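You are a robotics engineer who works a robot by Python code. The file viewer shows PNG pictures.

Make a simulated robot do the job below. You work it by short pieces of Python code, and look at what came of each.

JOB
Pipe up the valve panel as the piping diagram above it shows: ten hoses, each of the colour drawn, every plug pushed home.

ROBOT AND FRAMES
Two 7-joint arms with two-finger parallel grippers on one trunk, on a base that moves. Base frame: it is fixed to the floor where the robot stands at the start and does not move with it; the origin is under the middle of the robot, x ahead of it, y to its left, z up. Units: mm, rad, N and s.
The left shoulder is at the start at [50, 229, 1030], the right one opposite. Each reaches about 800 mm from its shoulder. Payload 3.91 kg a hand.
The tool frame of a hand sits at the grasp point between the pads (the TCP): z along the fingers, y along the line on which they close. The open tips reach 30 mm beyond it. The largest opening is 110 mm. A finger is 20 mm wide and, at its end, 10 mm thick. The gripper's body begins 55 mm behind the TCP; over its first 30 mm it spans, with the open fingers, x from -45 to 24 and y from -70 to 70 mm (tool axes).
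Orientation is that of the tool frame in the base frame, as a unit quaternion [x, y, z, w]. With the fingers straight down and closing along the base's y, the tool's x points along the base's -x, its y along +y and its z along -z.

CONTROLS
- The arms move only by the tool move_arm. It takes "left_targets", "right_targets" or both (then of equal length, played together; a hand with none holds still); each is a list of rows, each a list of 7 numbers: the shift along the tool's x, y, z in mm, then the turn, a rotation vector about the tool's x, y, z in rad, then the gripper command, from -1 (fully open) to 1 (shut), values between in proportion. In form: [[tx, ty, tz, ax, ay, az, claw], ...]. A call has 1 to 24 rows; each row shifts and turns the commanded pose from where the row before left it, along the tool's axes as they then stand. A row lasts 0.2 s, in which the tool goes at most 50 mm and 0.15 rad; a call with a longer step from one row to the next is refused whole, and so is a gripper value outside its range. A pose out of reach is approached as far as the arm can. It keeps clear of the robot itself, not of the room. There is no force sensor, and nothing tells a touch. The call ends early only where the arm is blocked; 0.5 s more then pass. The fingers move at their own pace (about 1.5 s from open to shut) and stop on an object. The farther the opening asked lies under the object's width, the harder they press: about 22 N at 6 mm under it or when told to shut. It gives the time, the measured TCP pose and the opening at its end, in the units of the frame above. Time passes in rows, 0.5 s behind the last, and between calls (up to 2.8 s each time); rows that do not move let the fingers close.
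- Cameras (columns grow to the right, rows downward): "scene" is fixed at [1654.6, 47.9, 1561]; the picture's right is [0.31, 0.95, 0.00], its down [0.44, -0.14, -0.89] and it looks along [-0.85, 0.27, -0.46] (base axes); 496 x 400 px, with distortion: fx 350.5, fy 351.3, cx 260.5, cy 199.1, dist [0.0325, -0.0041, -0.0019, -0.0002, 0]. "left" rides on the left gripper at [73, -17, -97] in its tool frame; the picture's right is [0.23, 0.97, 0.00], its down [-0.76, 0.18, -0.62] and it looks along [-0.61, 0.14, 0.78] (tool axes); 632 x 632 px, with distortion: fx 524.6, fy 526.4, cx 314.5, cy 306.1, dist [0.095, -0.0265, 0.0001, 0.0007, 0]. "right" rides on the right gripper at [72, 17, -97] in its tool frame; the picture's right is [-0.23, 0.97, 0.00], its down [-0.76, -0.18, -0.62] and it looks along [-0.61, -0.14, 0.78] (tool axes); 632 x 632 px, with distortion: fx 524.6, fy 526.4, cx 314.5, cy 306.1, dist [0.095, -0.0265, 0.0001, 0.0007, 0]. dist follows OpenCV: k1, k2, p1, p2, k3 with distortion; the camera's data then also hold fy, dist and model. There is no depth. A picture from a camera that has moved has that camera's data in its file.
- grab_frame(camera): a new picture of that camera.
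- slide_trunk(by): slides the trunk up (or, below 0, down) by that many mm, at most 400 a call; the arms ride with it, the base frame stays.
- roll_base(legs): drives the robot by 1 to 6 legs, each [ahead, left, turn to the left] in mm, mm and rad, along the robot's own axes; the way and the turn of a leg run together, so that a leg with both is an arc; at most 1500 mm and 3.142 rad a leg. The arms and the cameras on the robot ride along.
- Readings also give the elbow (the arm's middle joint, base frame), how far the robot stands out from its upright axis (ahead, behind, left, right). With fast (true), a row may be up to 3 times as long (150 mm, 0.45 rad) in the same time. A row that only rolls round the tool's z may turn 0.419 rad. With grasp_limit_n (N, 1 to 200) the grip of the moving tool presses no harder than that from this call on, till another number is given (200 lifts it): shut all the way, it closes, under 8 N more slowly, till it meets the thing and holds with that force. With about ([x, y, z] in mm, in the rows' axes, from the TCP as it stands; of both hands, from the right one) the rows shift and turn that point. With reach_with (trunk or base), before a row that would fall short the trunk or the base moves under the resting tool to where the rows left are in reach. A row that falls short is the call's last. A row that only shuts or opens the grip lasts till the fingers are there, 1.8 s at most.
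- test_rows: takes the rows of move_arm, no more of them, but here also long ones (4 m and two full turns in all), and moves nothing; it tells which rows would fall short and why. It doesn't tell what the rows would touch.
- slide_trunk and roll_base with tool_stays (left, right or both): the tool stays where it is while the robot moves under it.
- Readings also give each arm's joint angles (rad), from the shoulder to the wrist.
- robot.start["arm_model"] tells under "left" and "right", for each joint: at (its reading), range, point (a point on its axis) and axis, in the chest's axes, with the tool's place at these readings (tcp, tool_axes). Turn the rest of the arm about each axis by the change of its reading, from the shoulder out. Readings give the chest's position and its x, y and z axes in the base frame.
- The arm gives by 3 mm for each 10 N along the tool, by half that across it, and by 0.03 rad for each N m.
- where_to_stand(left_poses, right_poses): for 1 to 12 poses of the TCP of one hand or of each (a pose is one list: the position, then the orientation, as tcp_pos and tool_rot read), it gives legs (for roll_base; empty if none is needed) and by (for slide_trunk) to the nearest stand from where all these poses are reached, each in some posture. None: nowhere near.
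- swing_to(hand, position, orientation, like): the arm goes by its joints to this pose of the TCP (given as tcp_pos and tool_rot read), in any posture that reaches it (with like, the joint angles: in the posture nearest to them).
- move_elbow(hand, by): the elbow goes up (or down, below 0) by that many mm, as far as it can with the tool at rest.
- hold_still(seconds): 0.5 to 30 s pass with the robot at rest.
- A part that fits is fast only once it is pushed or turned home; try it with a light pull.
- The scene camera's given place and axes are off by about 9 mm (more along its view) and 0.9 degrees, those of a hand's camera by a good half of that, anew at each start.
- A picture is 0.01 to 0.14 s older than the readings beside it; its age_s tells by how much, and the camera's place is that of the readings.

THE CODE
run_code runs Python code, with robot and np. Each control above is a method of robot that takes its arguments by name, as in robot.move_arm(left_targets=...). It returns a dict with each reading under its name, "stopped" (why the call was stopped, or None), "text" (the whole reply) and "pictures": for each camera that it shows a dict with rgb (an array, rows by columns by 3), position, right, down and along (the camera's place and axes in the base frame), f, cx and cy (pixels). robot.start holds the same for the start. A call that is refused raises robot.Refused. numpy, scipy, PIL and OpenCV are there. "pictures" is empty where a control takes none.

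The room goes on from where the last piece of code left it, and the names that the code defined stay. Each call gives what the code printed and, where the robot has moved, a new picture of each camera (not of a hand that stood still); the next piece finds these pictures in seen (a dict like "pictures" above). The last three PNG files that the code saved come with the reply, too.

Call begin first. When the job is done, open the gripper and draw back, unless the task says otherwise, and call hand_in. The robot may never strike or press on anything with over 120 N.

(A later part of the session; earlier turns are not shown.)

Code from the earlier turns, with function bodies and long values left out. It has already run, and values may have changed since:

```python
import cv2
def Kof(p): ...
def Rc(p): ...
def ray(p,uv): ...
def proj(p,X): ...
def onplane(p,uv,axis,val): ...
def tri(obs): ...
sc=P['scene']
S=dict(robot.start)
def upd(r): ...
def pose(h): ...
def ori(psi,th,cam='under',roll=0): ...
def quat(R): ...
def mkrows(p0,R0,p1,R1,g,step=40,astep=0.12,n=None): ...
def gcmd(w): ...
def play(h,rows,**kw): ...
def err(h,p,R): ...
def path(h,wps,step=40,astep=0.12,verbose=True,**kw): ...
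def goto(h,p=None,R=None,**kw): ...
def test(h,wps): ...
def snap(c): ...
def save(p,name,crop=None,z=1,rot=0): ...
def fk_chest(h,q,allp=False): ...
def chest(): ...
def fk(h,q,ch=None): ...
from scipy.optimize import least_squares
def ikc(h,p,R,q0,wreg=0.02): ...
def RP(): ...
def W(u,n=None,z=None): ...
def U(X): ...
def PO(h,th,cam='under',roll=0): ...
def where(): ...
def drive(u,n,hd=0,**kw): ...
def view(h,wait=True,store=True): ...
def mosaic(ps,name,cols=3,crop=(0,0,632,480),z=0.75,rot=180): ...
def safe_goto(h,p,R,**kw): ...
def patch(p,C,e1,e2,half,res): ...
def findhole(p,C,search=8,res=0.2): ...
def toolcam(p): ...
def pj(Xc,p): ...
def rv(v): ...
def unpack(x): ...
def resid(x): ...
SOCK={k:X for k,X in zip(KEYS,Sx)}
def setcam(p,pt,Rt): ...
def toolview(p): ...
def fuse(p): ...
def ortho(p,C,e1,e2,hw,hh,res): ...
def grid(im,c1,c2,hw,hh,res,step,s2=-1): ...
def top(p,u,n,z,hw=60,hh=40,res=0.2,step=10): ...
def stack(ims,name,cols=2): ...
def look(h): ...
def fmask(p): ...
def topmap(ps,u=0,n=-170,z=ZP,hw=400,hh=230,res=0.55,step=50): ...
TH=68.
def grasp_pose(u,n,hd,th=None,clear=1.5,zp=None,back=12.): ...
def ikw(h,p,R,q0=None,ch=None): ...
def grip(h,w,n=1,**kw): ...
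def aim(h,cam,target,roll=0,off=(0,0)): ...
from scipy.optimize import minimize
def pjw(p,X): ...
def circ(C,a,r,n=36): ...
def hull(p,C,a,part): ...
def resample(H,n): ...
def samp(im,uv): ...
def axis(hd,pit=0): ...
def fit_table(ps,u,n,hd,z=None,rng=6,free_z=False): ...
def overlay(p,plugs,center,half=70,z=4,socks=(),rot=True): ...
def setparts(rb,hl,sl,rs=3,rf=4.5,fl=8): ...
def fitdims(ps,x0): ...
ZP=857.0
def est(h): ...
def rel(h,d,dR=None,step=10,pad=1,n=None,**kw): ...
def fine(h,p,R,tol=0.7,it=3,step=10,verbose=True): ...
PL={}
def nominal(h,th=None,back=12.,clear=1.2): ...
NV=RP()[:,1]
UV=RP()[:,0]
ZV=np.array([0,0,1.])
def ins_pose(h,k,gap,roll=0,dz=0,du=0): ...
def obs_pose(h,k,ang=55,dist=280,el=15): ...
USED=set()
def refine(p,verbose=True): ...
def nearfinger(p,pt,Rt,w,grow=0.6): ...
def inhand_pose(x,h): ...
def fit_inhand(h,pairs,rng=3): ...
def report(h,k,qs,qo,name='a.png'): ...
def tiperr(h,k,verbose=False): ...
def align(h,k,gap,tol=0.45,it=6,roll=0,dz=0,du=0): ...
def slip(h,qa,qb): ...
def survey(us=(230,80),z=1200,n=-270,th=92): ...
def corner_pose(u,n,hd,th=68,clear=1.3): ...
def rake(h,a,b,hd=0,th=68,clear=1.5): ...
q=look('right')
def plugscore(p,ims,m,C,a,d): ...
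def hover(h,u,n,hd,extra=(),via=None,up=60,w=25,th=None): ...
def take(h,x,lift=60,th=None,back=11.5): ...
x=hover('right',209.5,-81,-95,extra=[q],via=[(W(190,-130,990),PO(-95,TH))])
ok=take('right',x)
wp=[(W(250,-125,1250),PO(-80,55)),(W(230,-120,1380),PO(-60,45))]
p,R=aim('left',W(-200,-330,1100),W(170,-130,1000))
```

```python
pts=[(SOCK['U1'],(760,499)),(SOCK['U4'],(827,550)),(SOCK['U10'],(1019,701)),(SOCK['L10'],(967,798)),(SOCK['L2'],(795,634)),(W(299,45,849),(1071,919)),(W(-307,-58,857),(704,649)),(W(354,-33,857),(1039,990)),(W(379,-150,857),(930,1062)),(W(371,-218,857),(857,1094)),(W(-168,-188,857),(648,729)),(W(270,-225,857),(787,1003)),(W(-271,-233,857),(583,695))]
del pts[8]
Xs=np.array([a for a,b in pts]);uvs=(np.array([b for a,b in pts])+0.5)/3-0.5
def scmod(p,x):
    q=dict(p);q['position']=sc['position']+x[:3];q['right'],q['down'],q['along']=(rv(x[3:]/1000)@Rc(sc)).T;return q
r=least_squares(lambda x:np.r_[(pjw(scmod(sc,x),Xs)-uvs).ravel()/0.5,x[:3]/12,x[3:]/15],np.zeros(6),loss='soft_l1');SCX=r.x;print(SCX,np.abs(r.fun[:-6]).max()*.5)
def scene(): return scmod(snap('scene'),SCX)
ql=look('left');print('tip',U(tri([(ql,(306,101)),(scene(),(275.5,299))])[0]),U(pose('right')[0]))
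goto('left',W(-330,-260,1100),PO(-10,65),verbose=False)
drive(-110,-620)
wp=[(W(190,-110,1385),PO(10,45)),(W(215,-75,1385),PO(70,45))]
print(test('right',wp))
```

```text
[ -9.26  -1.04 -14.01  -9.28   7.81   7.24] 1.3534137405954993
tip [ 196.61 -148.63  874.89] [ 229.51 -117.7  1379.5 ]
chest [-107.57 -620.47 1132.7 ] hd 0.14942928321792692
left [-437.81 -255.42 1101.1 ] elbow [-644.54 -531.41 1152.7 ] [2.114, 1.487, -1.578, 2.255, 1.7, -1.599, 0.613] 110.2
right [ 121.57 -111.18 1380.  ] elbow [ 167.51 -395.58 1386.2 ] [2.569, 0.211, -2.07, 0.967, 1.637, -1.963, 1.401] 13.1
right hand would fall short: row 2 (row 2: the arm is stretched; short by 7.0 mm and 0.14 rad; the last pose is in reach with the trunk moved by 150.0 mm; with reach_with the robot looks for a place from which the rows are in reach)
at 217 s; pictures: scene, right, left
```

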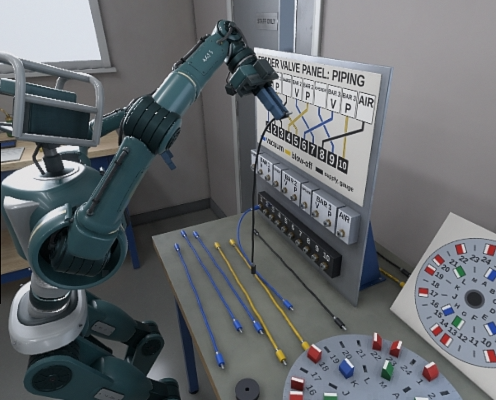

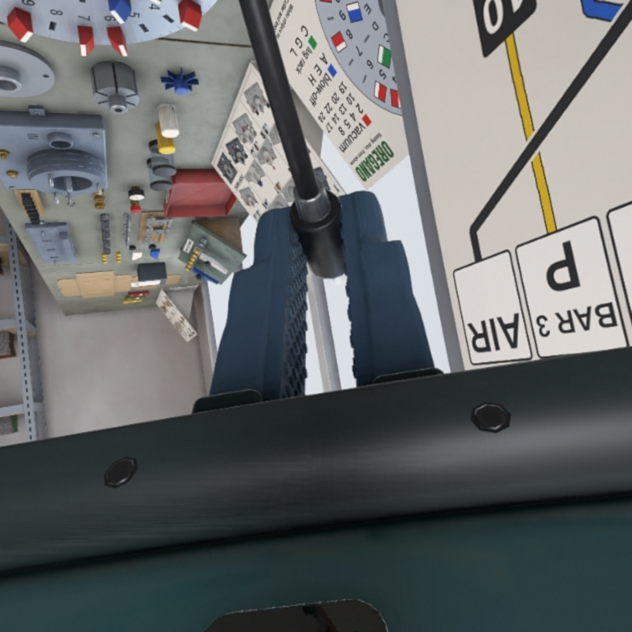

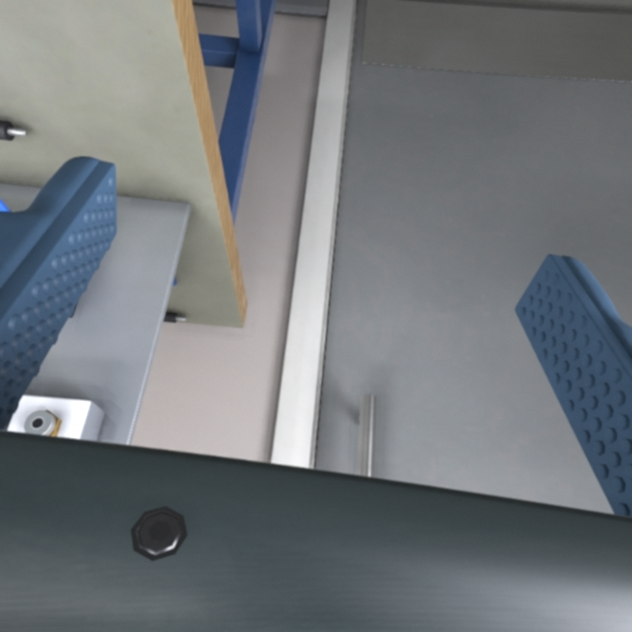

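```python
upd(robot.slide_trunk(by=100,tool_stays='right'))
def plugpose(h,u,n,z,hd,pit=0):
    R=PO(hd,TH-pit);return W(u,n,z)-R@PL[h][0],R
wp=[(W(265,-55,1385),PO(30,45))]
lay=[(W(265,-55,1355),PO(30,45)),(W(200,-70,1335),PO(45,50)),(W(100,-90,1260),PO(55,58)),(W(0,-100,1160),PO(55,65)),(W(-80,-100,1060),PO(45,TH)),(W(-135,-90,990),PO(20,TH)),ins_pose('right','L2',25)]
print(test('right',wp+lay));where()
```

```text
every row is in reach
chest [-108.28 -620.45 1231.7 ] hd 0.14942928321792692
left [-437.41 -256.7  1200.8 ] elbow [-644.63 -530.68 1253.9 ] [2.087, 1.485, -1.548, 2.253, 1.702, -1.604, 0.613] 110.2
right [ 122.15 -111.38 1378.5 ] elbow [ 212.81 -389.79 1465.6 ] [2.517, 0.363, -2.086, 1.377, 1.648, -1.868, 1.714] 13.1
at 223 s; pictures: scene, left
```

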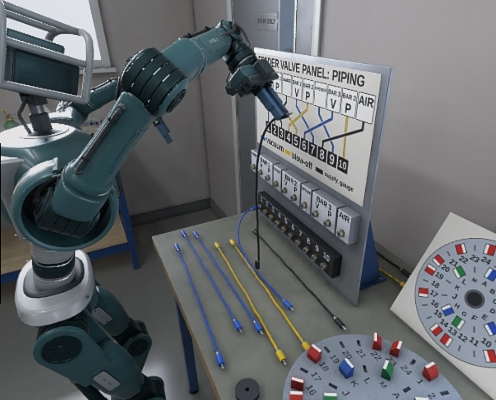

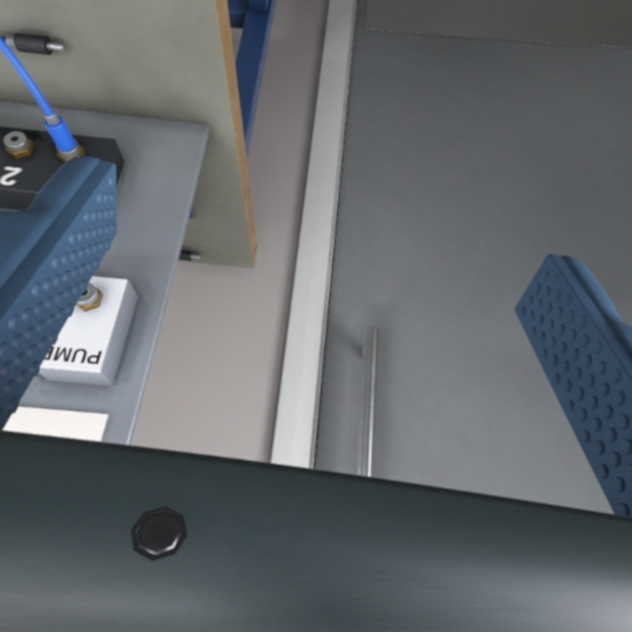

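```python
path('right',wp,step=10,astep=0.07)
upd(robot.hold_still(seconds=6))
s1=scene()
path('right',lay[:3],step=14,astep=0.06)
s2=scene()
mosaic([s1,s2],'a.png',crop=(180,150,400,380),z=2.5,rot=0)
```

```text
right at [1015.4, 397.2, 1385.3] err [-1.19 -0.63  0.3 ] [-0.06  0.09 -0.11] w 13.1
right at [860.8, 337.3, 1260.6] err [1.56 0.21 0.6 ] [ 0.24 -0.13 -0.06] w 13.1
at 243 s; pictures: scene, right, a.png
```

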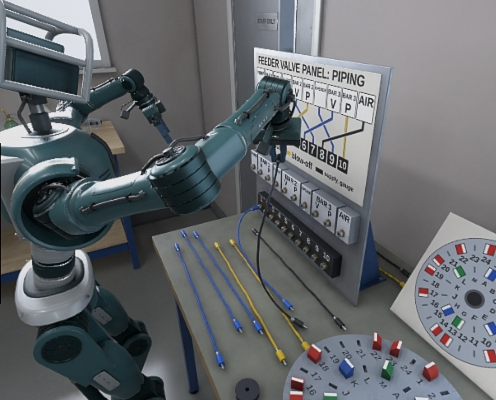

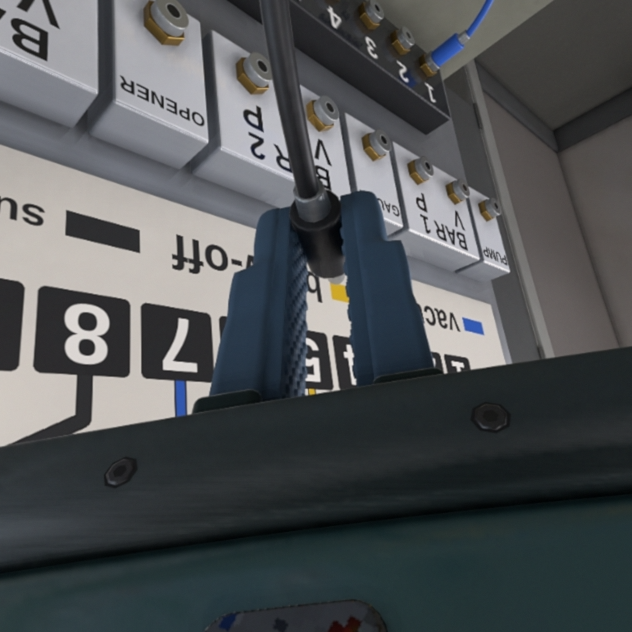

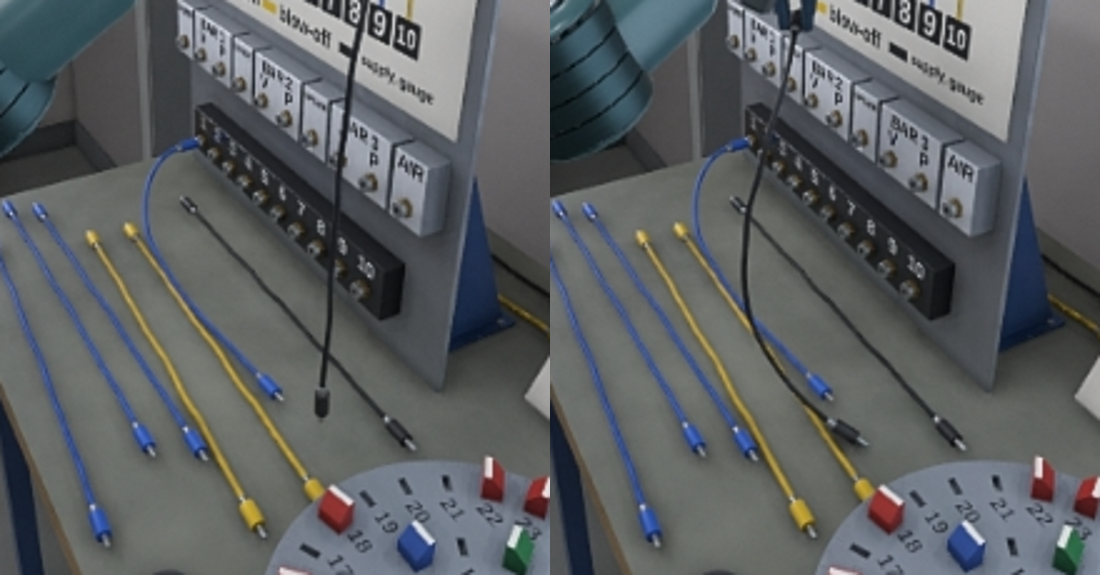

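```python
OTHER={'left':'right','right':'left'}
def measure(h,k,fit=True,name='m.png'):
    qo=refine(look(OTHER[h]));qs=refine(look(h))
    if fit: PL[h]=fit_inhand(h,[(qo,qs['tool']),(qs,qs['tool'])])
    return report(h,k,qs,qo,name)
path('right',lay[3:6],step=14,astep=0.06)
upd(robot.slide_trunk(by=-100,tool_stays='right'))
goto('right',*ins_pose('right','L2',18),step=12)
grip('left',80)
po,Ro=obs_pose('left','L2',el=20);safe_goto('left',po,Ro)
measure('right','L2');where()
```

```text
right at [627.9, 296.1, 989.3] err [ 0.68 -3.69 -0.7 ] [-0.06  0.21  0.2 ] w 13.1
right at [602.1, 332.2, 959.9] err [-0.87  1.27  0.78] [-0.07 -0.01 -0.21] w 13.1
left at [482.5, 275.2, 1004.1] err [ 0.15 -0.24 -0.46] [ 0.21  0.01 -0.2 ] w 80.1
 refine left ['L2', 'L3'] [-0.05 -0.02 -0.29] res 0.24712735971968414
 refine right ['L4', 'L5'] [ 0.08  0.16 -0.05] res 0.11866700961147103
 inhand: along -0.4 up -0.4 y 0.1 pitch 0.5 yaw 1.0 score 12.01
 tip (u,n,z) from L2 [ -1.39 -16.87   0.29] axis [-0.89 57.29  0.52]
chest [-108.76 -619.67 1134.1 ] hd 0.14942928321792692
left [-281.92  -91.49 1004.3 ] elbow [-581.75 -377.72 1151.5 ] [1.674, 0.96, -1.653, 1.714, 1.915, -0.934, -0.401] 80.1
right [-154.26  -54.08  960.  ] elbow [  84.17 -273.91 1231.  ] [1.923, -0.052, -2.112, 1.218, 1.74, -1.056, 1.239] 13.1
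at 257 s; pictures: scene, right, left, m.png
```

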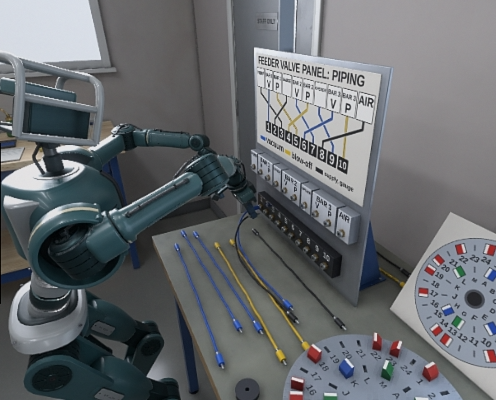

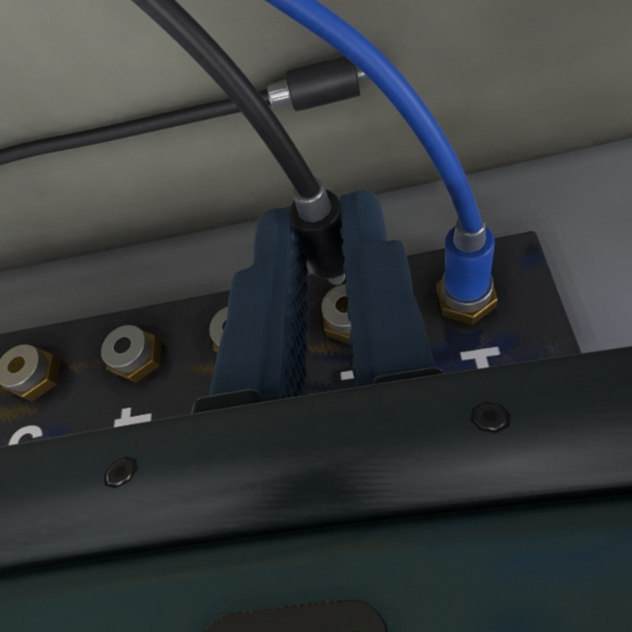

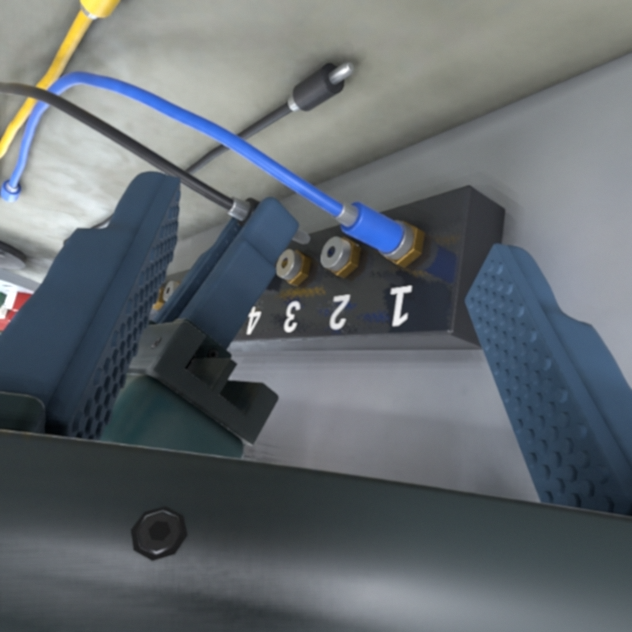

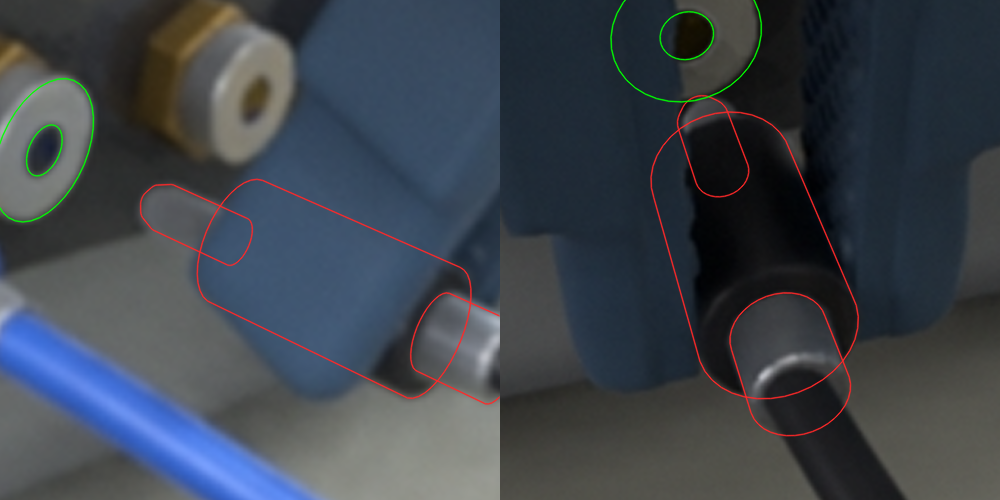

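```python
def push(h,k,roll=0):
    e,q0=align(h,k,3.5,roll=roll,it=7)
    if np.hypot(e[0],e[2])>0.9: print('not aligned');return False
    cmd=e[1];d=5.5-e[1];rel(h,NV*d-UV*e[0]-ZV*e[2],step=2);cmd+=d
    e,qs=tiperr(h,k);sl=slip(h,q0,qs);print(' push',round(cmd,1),e,sl)
    if e[1]<2.5 or max(abs(sl[0]),abs(sl[1]))>3: print('NOT ENTERING');return False
    for d in(5,4,3,2,2):
        rel(h,NV*d,step=1.5);cmd+=d
        e,qs=tiperr(h,k);sl=slip(h,q0,qs);print(' push',round(cmd,1),e,sl)
        if max(abs(sl[0]),abs(sl[1]))>4: print('SLIP');return False
        if e[1]>13 and cmd>19: break
    if e[1]<12.8: print('SHORT');return False
    d=cmd-14+2.5;rel(h,-NV*d,step=1.5);e,qs=tiperr(h,k);print(' pull',round(cmd-d,1),e,slip(h,q0,qs))
    rel(h,NV*2.5,step=1.5,pad=0)
    return e[1]>12.8
def seated(ps,k):
    ms=[fmask(p) for p in ps];ims=[cv2.GaussianBlur(p['rgb'].astype(np.float32),(0,0),0.8) for p in ps];g=np.arange(-2.5,8,0.1)
    s_=[sum(plugscore(p,im,m,SOCK[k]-NV*(12.9+d),NV,1.0) for p,im,m in zip(ps,ims,ms)) for d in g];return round(float(g[np.argmax(s_)]),1)
def release(h,k,back=70):
    grip(h,24);USED.add(k)
    rel(h,-pose(h)[1][:,2]*back,step=15)
    qo=refine(look(OTHER[h]),False);qs=refine(look(h),False);print(k,'gap to socket',seated([qo],k),seated([qs],k))
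    C=SOCK[k]-NV*12.4
    stack([overlay(q,[(C,NV)],C,half=60,z=3,socks=[]) for q in(qo,qs)],'s.png')
if push('right','L2'): release('right','L2')
```

```text
align tip [ -1.4  -16.88   0.28] ang 1.0
  align tip [-0.11 -4.29 -0.63] ang 0.5
  align tip [ 0.26 -3.51  0.18] ang 0.2
 push 5.5 [-0.88  4.34  0.29] (0, -1, 0.98)
 push 10.5 [-0.8   8.32  0.27] (0, -1, 0.97)
 push 14.5 [-1.17  8.81  0.7 ] (0, -1, 0.97)
 push 17.5 [-1.1  12.99  0.64] (0, -1, 0.97)
 push 19.5 [-0.94 13.27  0.34] (0, -1, 0.98)
 pull 11.5 [-1.14 13.    0.71] (0, -1, 0.97)
L2 gap to socket -0.2 -0.9
at 274 s; pictures: scene, right, s.png
```

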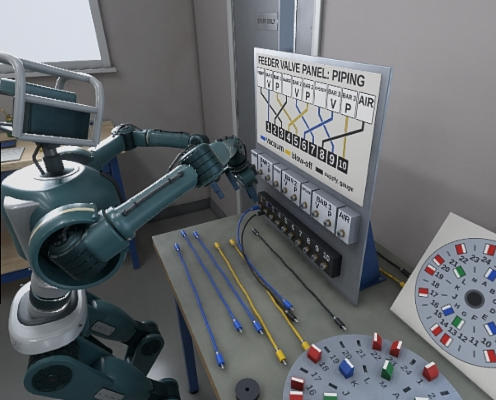

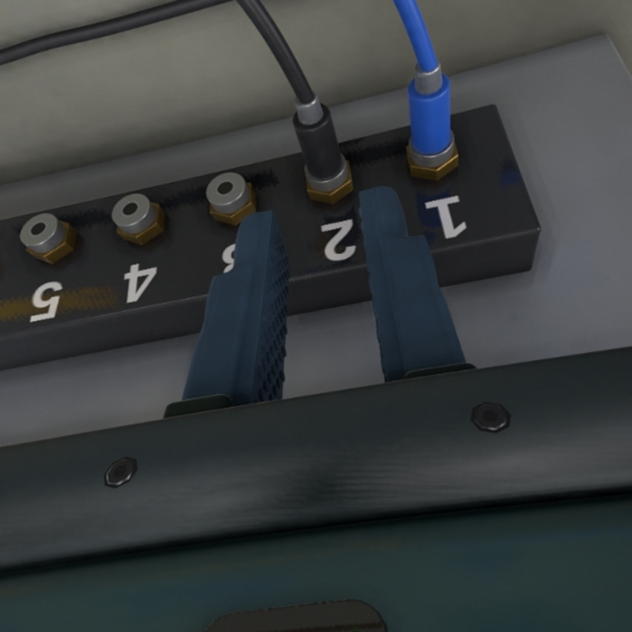

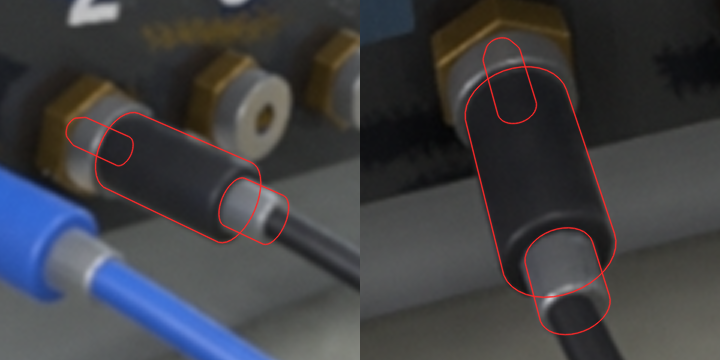

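```python
goto('left',W(-330,-220,1130),PO(-10,70),verbose=False)
goto('right',W(-60,-200,1130),PO(0,75),verbose=False)
grip('left',110);grip('right',110)
def scan(h,pts,z=1180,th=88,hd=0):
    ps=[]
    for u,n in pts:
        if safe_goto(h,W(u,n,z),PO(hd,th),verbose=False): ps.append(look(h))
    return ps
MP=scan('right',[(-80,-250),(100,-250),(260,-250)])
save(topmap(MP,u=50,n=-130,hw=380,hh=180,res=0.6),'a.png')
```

```text
right at [1040.6, 203.2, 1184.8] err [-2.01 -1.31  4.8 ] [-0.05  0.   -0.21] w 110.3
at 284 s; pictures: scene, right, left, a.png
```

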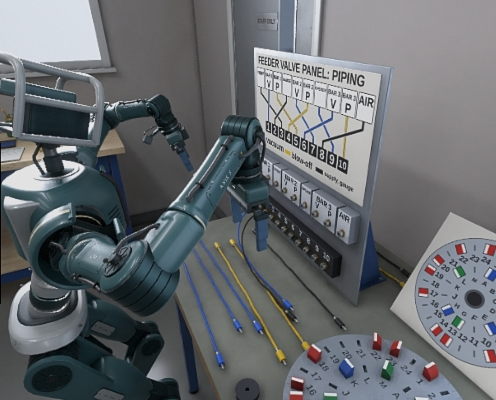

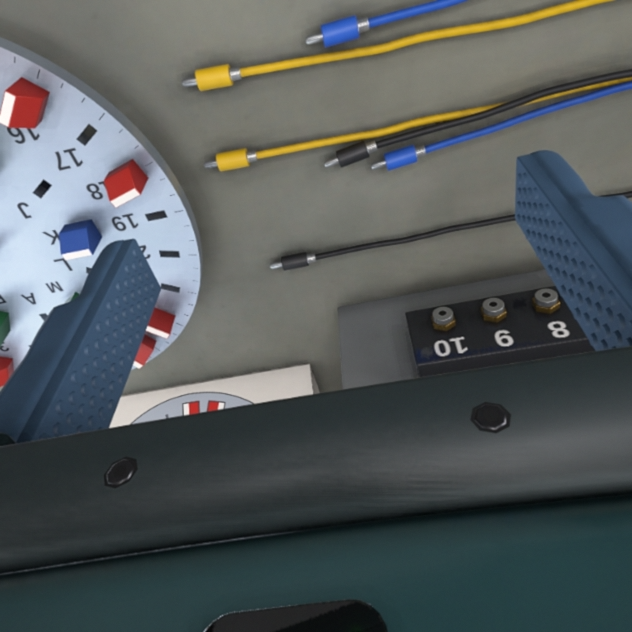

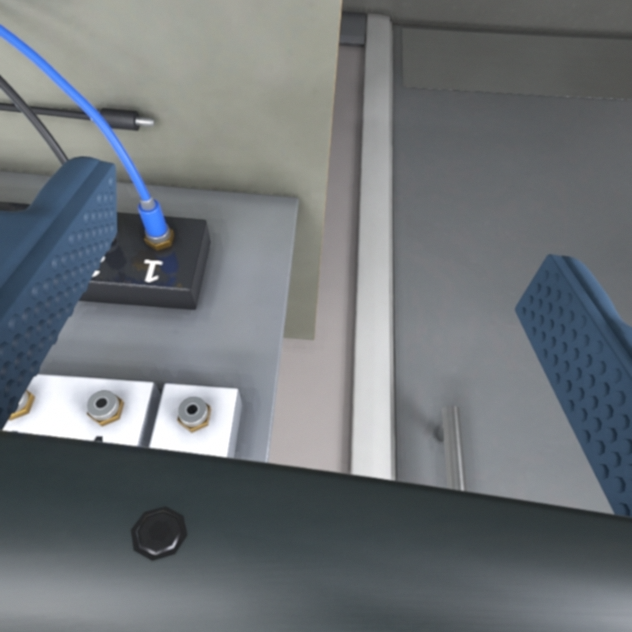

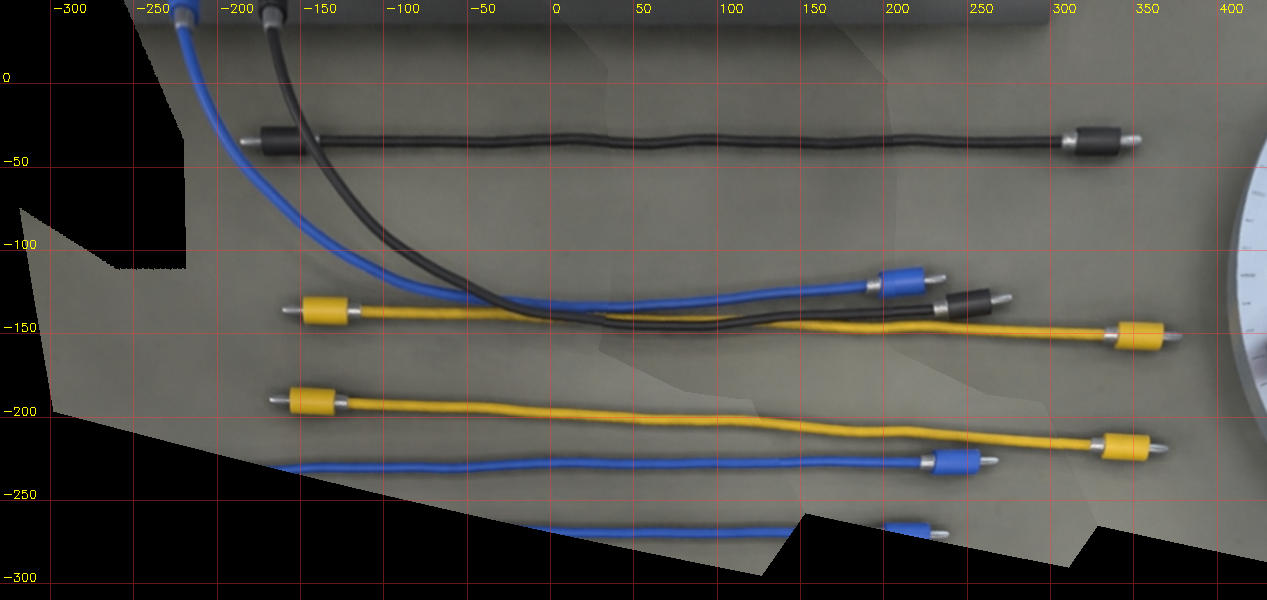

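```python
grip('right',0)
goto('right',W(290,-100,1000),PO(0,TH),verbose=False)
rake('right',(288,-22),(288,-58))
grip('right',25)
goto('right',W(310,-120,1020),PO(-20,80),verbose=False)
q=look('right');x,s_=fit_table([q],326,-68,-100,rng=10);print(x,s_)
save(top(q,300,-90,ZP,100,70,0.3),'a.png')
```

```text
down [-2.02  0.82 -0.85]
[328.34 -72.23 -99.17 857.     0.  ] 6.649301528930664
at 299 s; pictures: scene, right, a.png
```

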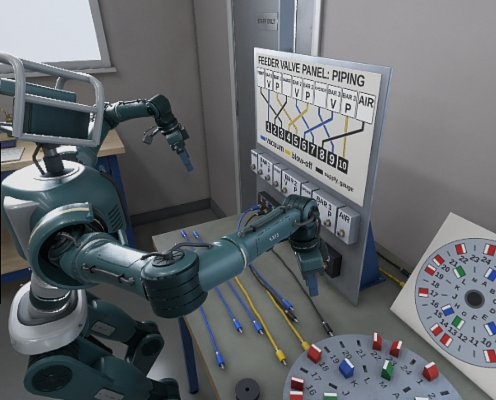

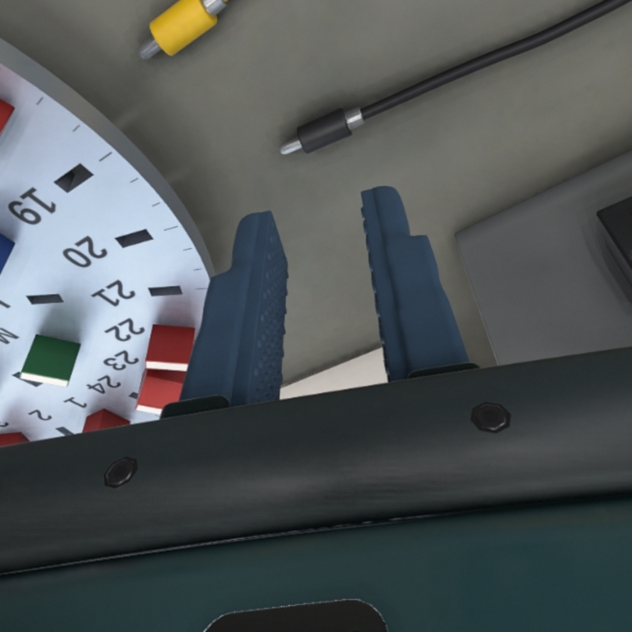

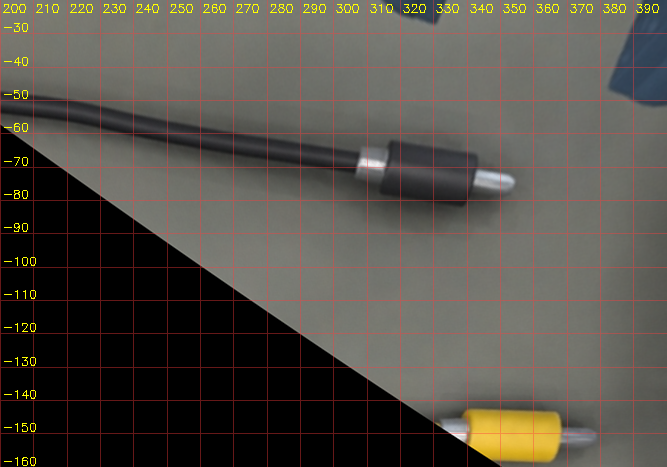

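```python
x=hover('right',*x[:3],extra=[q],via=[(W(300,-120,990),PO(-95,TH))])
if x is not None and take('right',x,back=12.5):
    path('right',[(W(300,-100,1050),PO(-90,TH))],step=16,verbose=False)
    upd(robot.slide_trunk(by=120,tool_stays='right'))
    wp=[(W(280,-95,1250),PO(-70,55)),(W(260,-85,1385),PO(-30,45))]
    t=test('right',wp);print(t)
    if 'every' in t: path('right',wp,step=14,astep=0.06)
    wp=[(W(275,-45,1385),PO(50,45))]
    print(test('right',wp));where()
```

```text
plug [327.87 -71.76 -99.18 857.     0.  ] 6.24
 at grasp [-0.41 -0.8   0.39]
 width 12.6 12.6
every row is in reach
right at [1017.3, 365.5, 1387.3] err [ 0.88 -1.92  2.3 ] [-0.15 -0.13  0.17] w 12.6
every row is in reach
chest [-106.97 -619.25 1253.2 ] hd 0.14942928321792692
left [-330.24 -218.83 1249.  ] elbow [-593.84 -428.96 1356.9 ] [2.208, 1.033, -1.679, 2.11, 1.796, -1.569, 0.904] 110.1
right [ 260.57  -87.04 1387.3 ] elbow [ 349.09 -432.27 1407.6 ] [2.452, 0.904, -1.929, 1.569, 1.388, -1.567, 1.052] 12.6
at 321 s; pictures: scene, right, left, h.png
```

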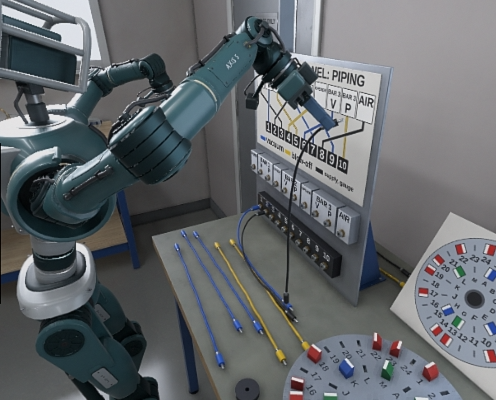

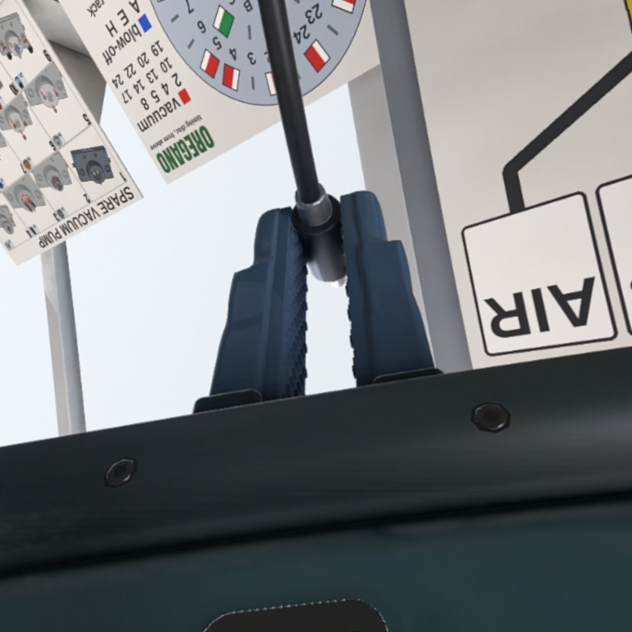

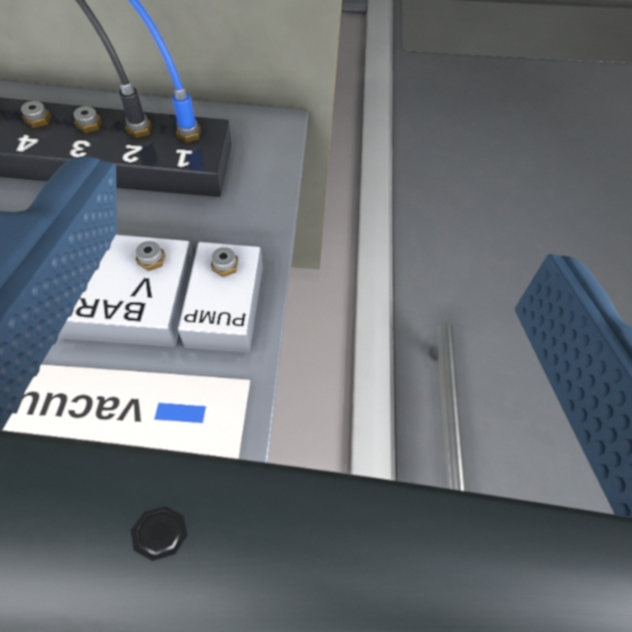

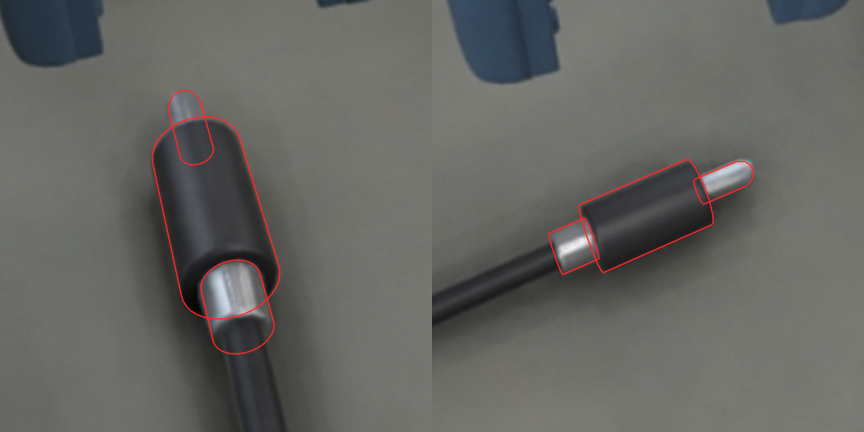

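```python
wp=[(W(285,-40,1385),PO(50,45))]
lay=[(W(285,-40,1355),PO(50,45)),(W(220,-45,1335),PO(60,50)),(W(125,-60,1260),PO(65,58)),(W(30,-80,1160),PO(65,65)),(W(-40,-90,1060),PO(50,TH)),(W(-90,-85,990),PO(20,TH))]
t=test('right',wp+lay);print(t)
if 'every' in t:
    path('right',wp,step=8,astep=0.06);upd(robot.hold_still(seconds=8))
    path('right',lay[:3],step=14,astep=0.06);s1=scene()
    path('right',lay[3:],step=14,astep=0.06);s2=scene()
    mosaic([s1,s2],'a.png',crop=(180,150,400,380),z=2.5,rot=0)
```

```text
every row is in reach
right at [1033.4, 418.2, 1383.5] err [-0.56  2.38 -1.5 ] [ 0.22 -0.29 -0.26] w 12.6
right at [880.5, 368.9, 1260.1] err [ 1.34 -1.78  0.1 ] [-0.22  0.14  0.03] w 12.6
right at [670.8, 310.0, 992.1] err [-0.05 -1.87  2.1 ] [-0.1  -0.03  0.06] w 12.6
at 345 s; pictures: scene, right, a.png
```

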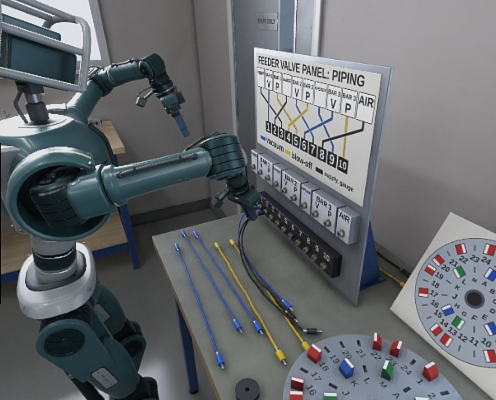

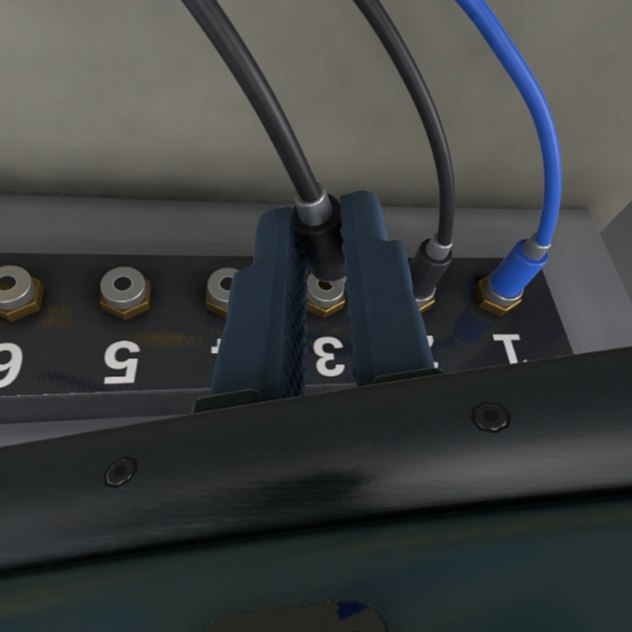

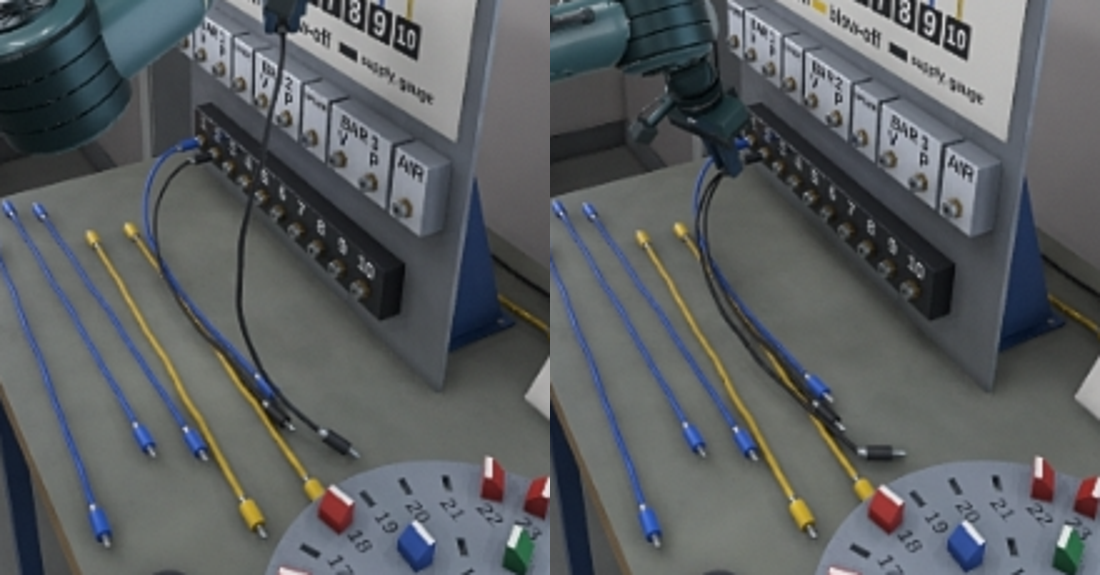

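```python
Y0={'left':-0.3,'right':-0.3}
def fit_inhand(h,pairs,rng=3):
    c_,a_=PL[h];c_=c_.copy();a_=a_.copy();c_[1]=Y0[h];a_[1]=0;PL[h]=(c_,a_/np.linalg.norm(a_))
    ms=[nearfinger(p,*T,13.0) for p,T in pairs];x=np.zeros(5)
    for sig,d in((1.5,1.8),(0.7,1.0)):
        ims=[cv2.GaussianBlur(p['rgb'].astype(np.float32),(0,0),sig) for p,T in pairs]
        def f(x):
            c,a=inhand_pose(x,h);tot=0
            for (p,(pt,Rt)),im,m in zip(pairs,ims,ms):
                own=p['hand']==h
                for part,n,wt in(('body',96,1),('spig',40,0.3 if own else 1.0),('ferr',32,0.4)):
                    P_,N=resample(hull(p,pt+Rt@c,Rt@a,part),n);g=np.linalg.norm(samp(im,P_+N*d)-samp(im,P_-N*d),axis=1)
                    v=samp(m,P_)>128;tot+=wt*np.sum(np.where(v,np.sqrt(np.minimum(g,60)+2),4.0))/96
            return -tot+1.0*x[2]**2+6*x[4]**2+0.01*x[3]**2
        if sig>1:
            g=np.arange(-rng,rng+.1,1.5);_,a,b,c=min((f(np.array([a,b,0,c,0])),a,b,c) for a in g for b in g for c in(-1.5,0,1.5));x=np.array([a,b,0,c,0.])
        for it in range(2):
            r=minimize(f,x,method='Nelder-Mead',options=dict(initial_simplex=np.vstack([x,x+np.diag([1,1,.4,1,.2])*(0.8 if sig>1 else .4)]),xatol=0.02,fatol=1e-3));x=r.x
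    print(' inhand: along %.1f up %.1f y %.1f pitch %.1f yaw %.1f score %.2f'%(*x[:3],x[3]*3,x[4]*3,-r.fun))
    return inhand_pose(x,h)
upd(robot.slide_trunk(by=-120,tool_stays='right'))
goto('right',*ins_pose('right','L3',18),step=12)
grip('left',80)
po,Ro=obs_pose('left','L3',el=22);safe_goto('left',po,Ro)
measure('right','L3')
```

```text
right at [644.8, 335.2, 957.7] err [-1.81 -1.46 -2.23] [-0.1  -0.15  0.09] w 12.6
left at [530.4, 284.2, 1010.1] err [2.8  0.02 0.34] [ 0.16 -0.28 -0.2 ] w 79.7
 refine left ['L3', 'L4'] [-0.4   0.35 -0.34] res 0.10739474975963503
 refine right ['L5', 'L6'] [ 0.09  0.06 -0.08] res 0.10688291219247503
 inhand: along -0.2 up 0.7 y 0.0 pitch 0.9 yaw -0.1 score 12.07
 tip (u,n,z) from L3 [ -0.47 -19.01  -0.09] axis [-0.26 57.29  0.83]
at 354 s; pictures: scene, right, left, m.png
```

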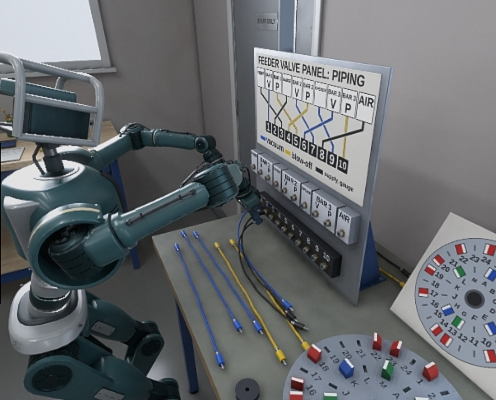

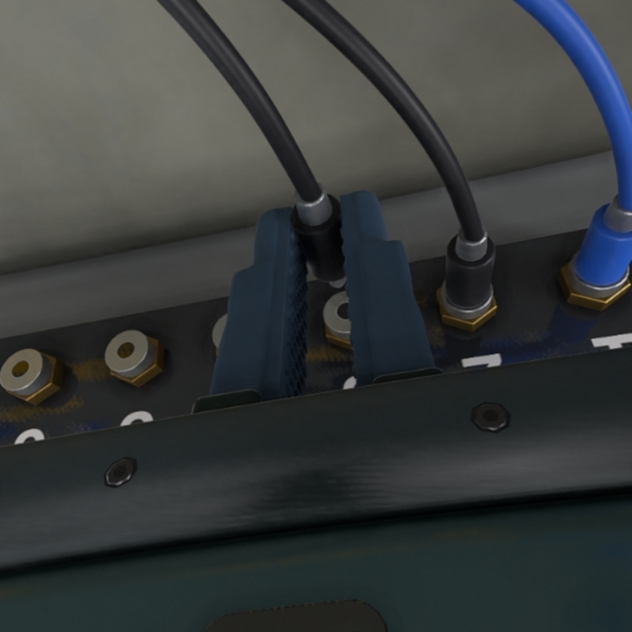

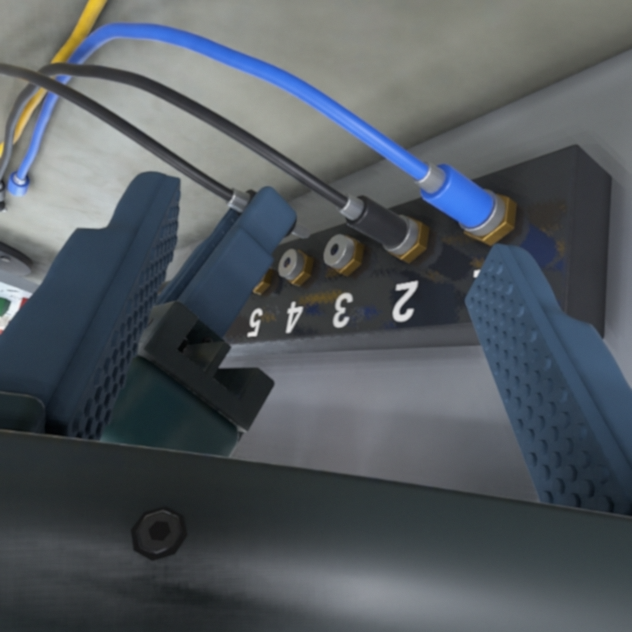

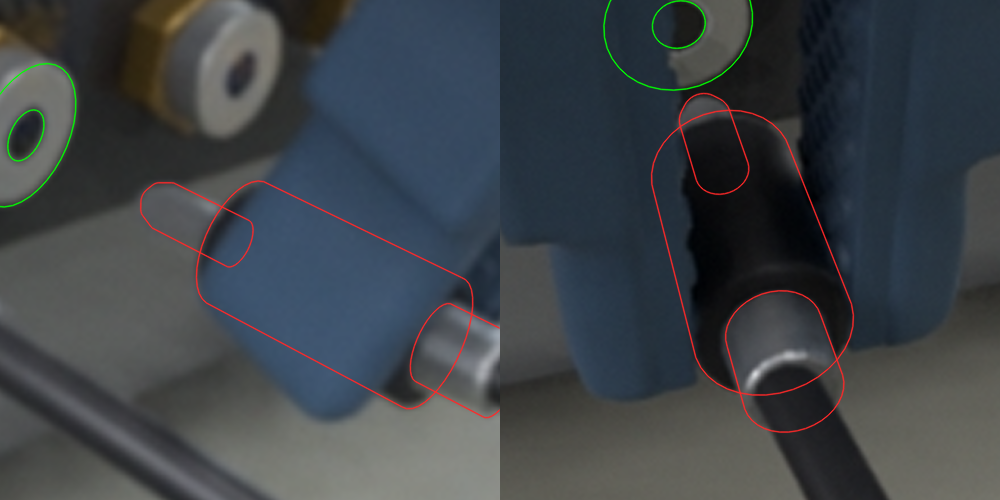

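```python
if push('right','L3'):
    release('right','L3')
    goto('left',W(-330,-220,1130),PO(-10,70),verbose=False)
    goto('right',W(-40,-200,1130),PO(0,75),verbose=False)
    grip('right',110)
    MP=scan('right',[(-60,-260),(120,-260),(270,-250)])
    save(topmap(MP,u=70,n=-140,hw=340,hh=150,res=0.55),'a.png')
```

```text
align tip [ -0.48 -19.    -0.1 ] ang 0.9
  align tip [ 0.16 -3.36  0.16] ang 0.3
 push 5.5 [-0.56  3.07  0.9 ] (0, -1, 0.99)
 push 10.5 [-0.16  7.69  0.44] (0, -1, 0.99)
 push 14.5 [-0.51  8.81  0.76] (0, -1, 0.99)
 push 17.5 [-0.62 12.58  1.  ] (0, -1, 0.99)
 push 19.5 [-0.61 12.68  0.83] (0, -1, 0.99)
 push 21.5 [-0.47 13.01  0.32] (0, -2, 0.98)
 pull 11.5 [-0.25 13.08  0.27] (0, -2, 0.98)
L3 gap to socket -0.1 -1.5
at 380 s; pictures: scene, right, left, s.png, a.png
```

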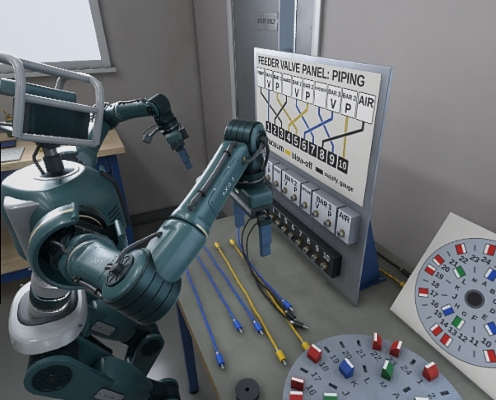

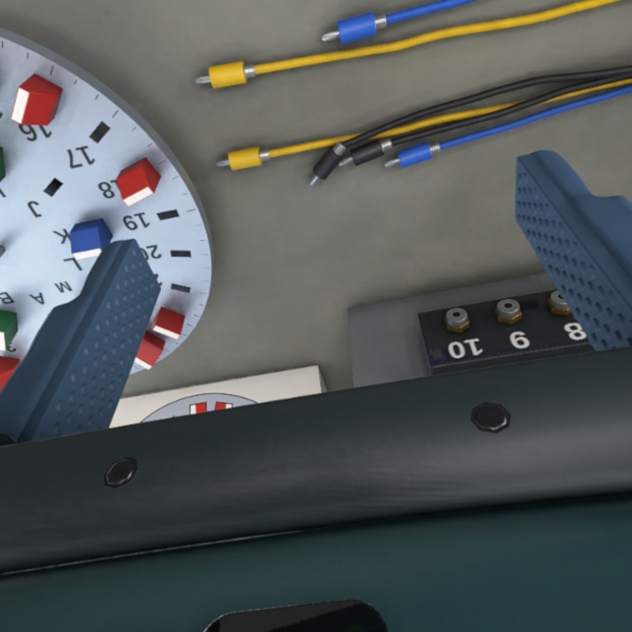

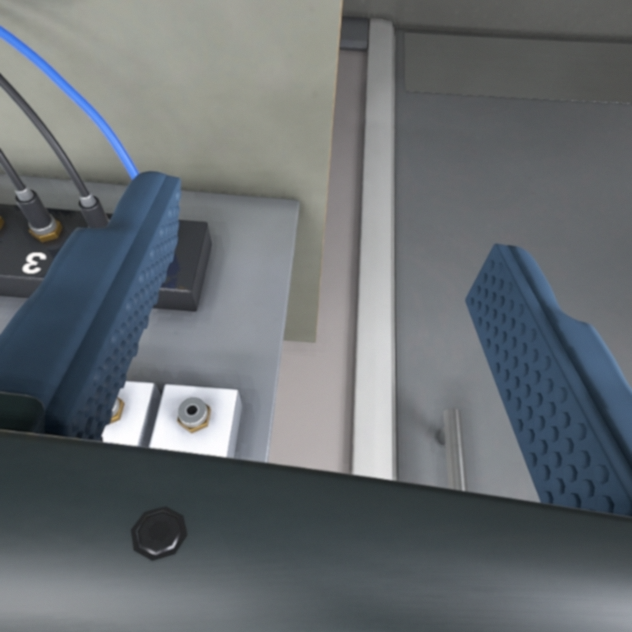

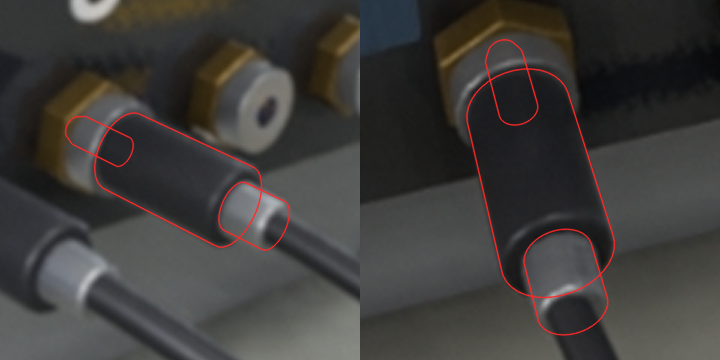

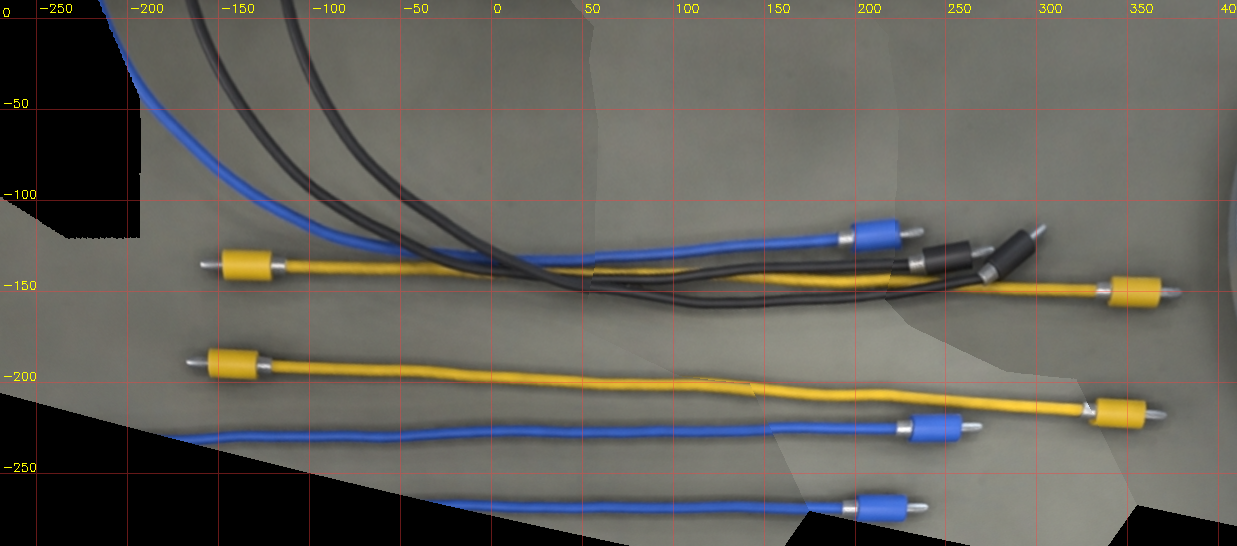

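```python
def putdown(h,u,n,hd,w=25,up=50,th=None):
    R=PO(hd,TH if th is None else th);p=W(u,n,ZP+0.8)-R@PL[h][0]
    goto(h,p+[0,0,15],R,step=15,astep=0.08,verbose=False);fine(h,p,R,it=1,step=5,verbose=False)
    grip(h,w);rel(h,ZV*up,step=15)
x=hover('right',287,-130,-47,extra=[MP[2]],w=22)
if x is not None:
    ok=take('right',x,lift=30,back=0)
    if ok:
        putdown('right',275,-82,-60)
        rel('right',-axis(-60)*25+ZV*20)
        q=look('right');x,s_=fit_table([q],275,-82,-60,rng=8);print(x,s_)
        save(top(q,260,-100,ZP,90,70,0.3),'a.png')
```

```text
plug [ 284.4  -130.55  -48.09  857.      0.  ] 6.49
 at grasp [0.46 0.29 1.44]
 width 12.9 12.9
[278.71 -81.   -62.76 857.     0.  ] 6.183372974395752
at 396 s; pictures: scene, right, h.png, a.png
```

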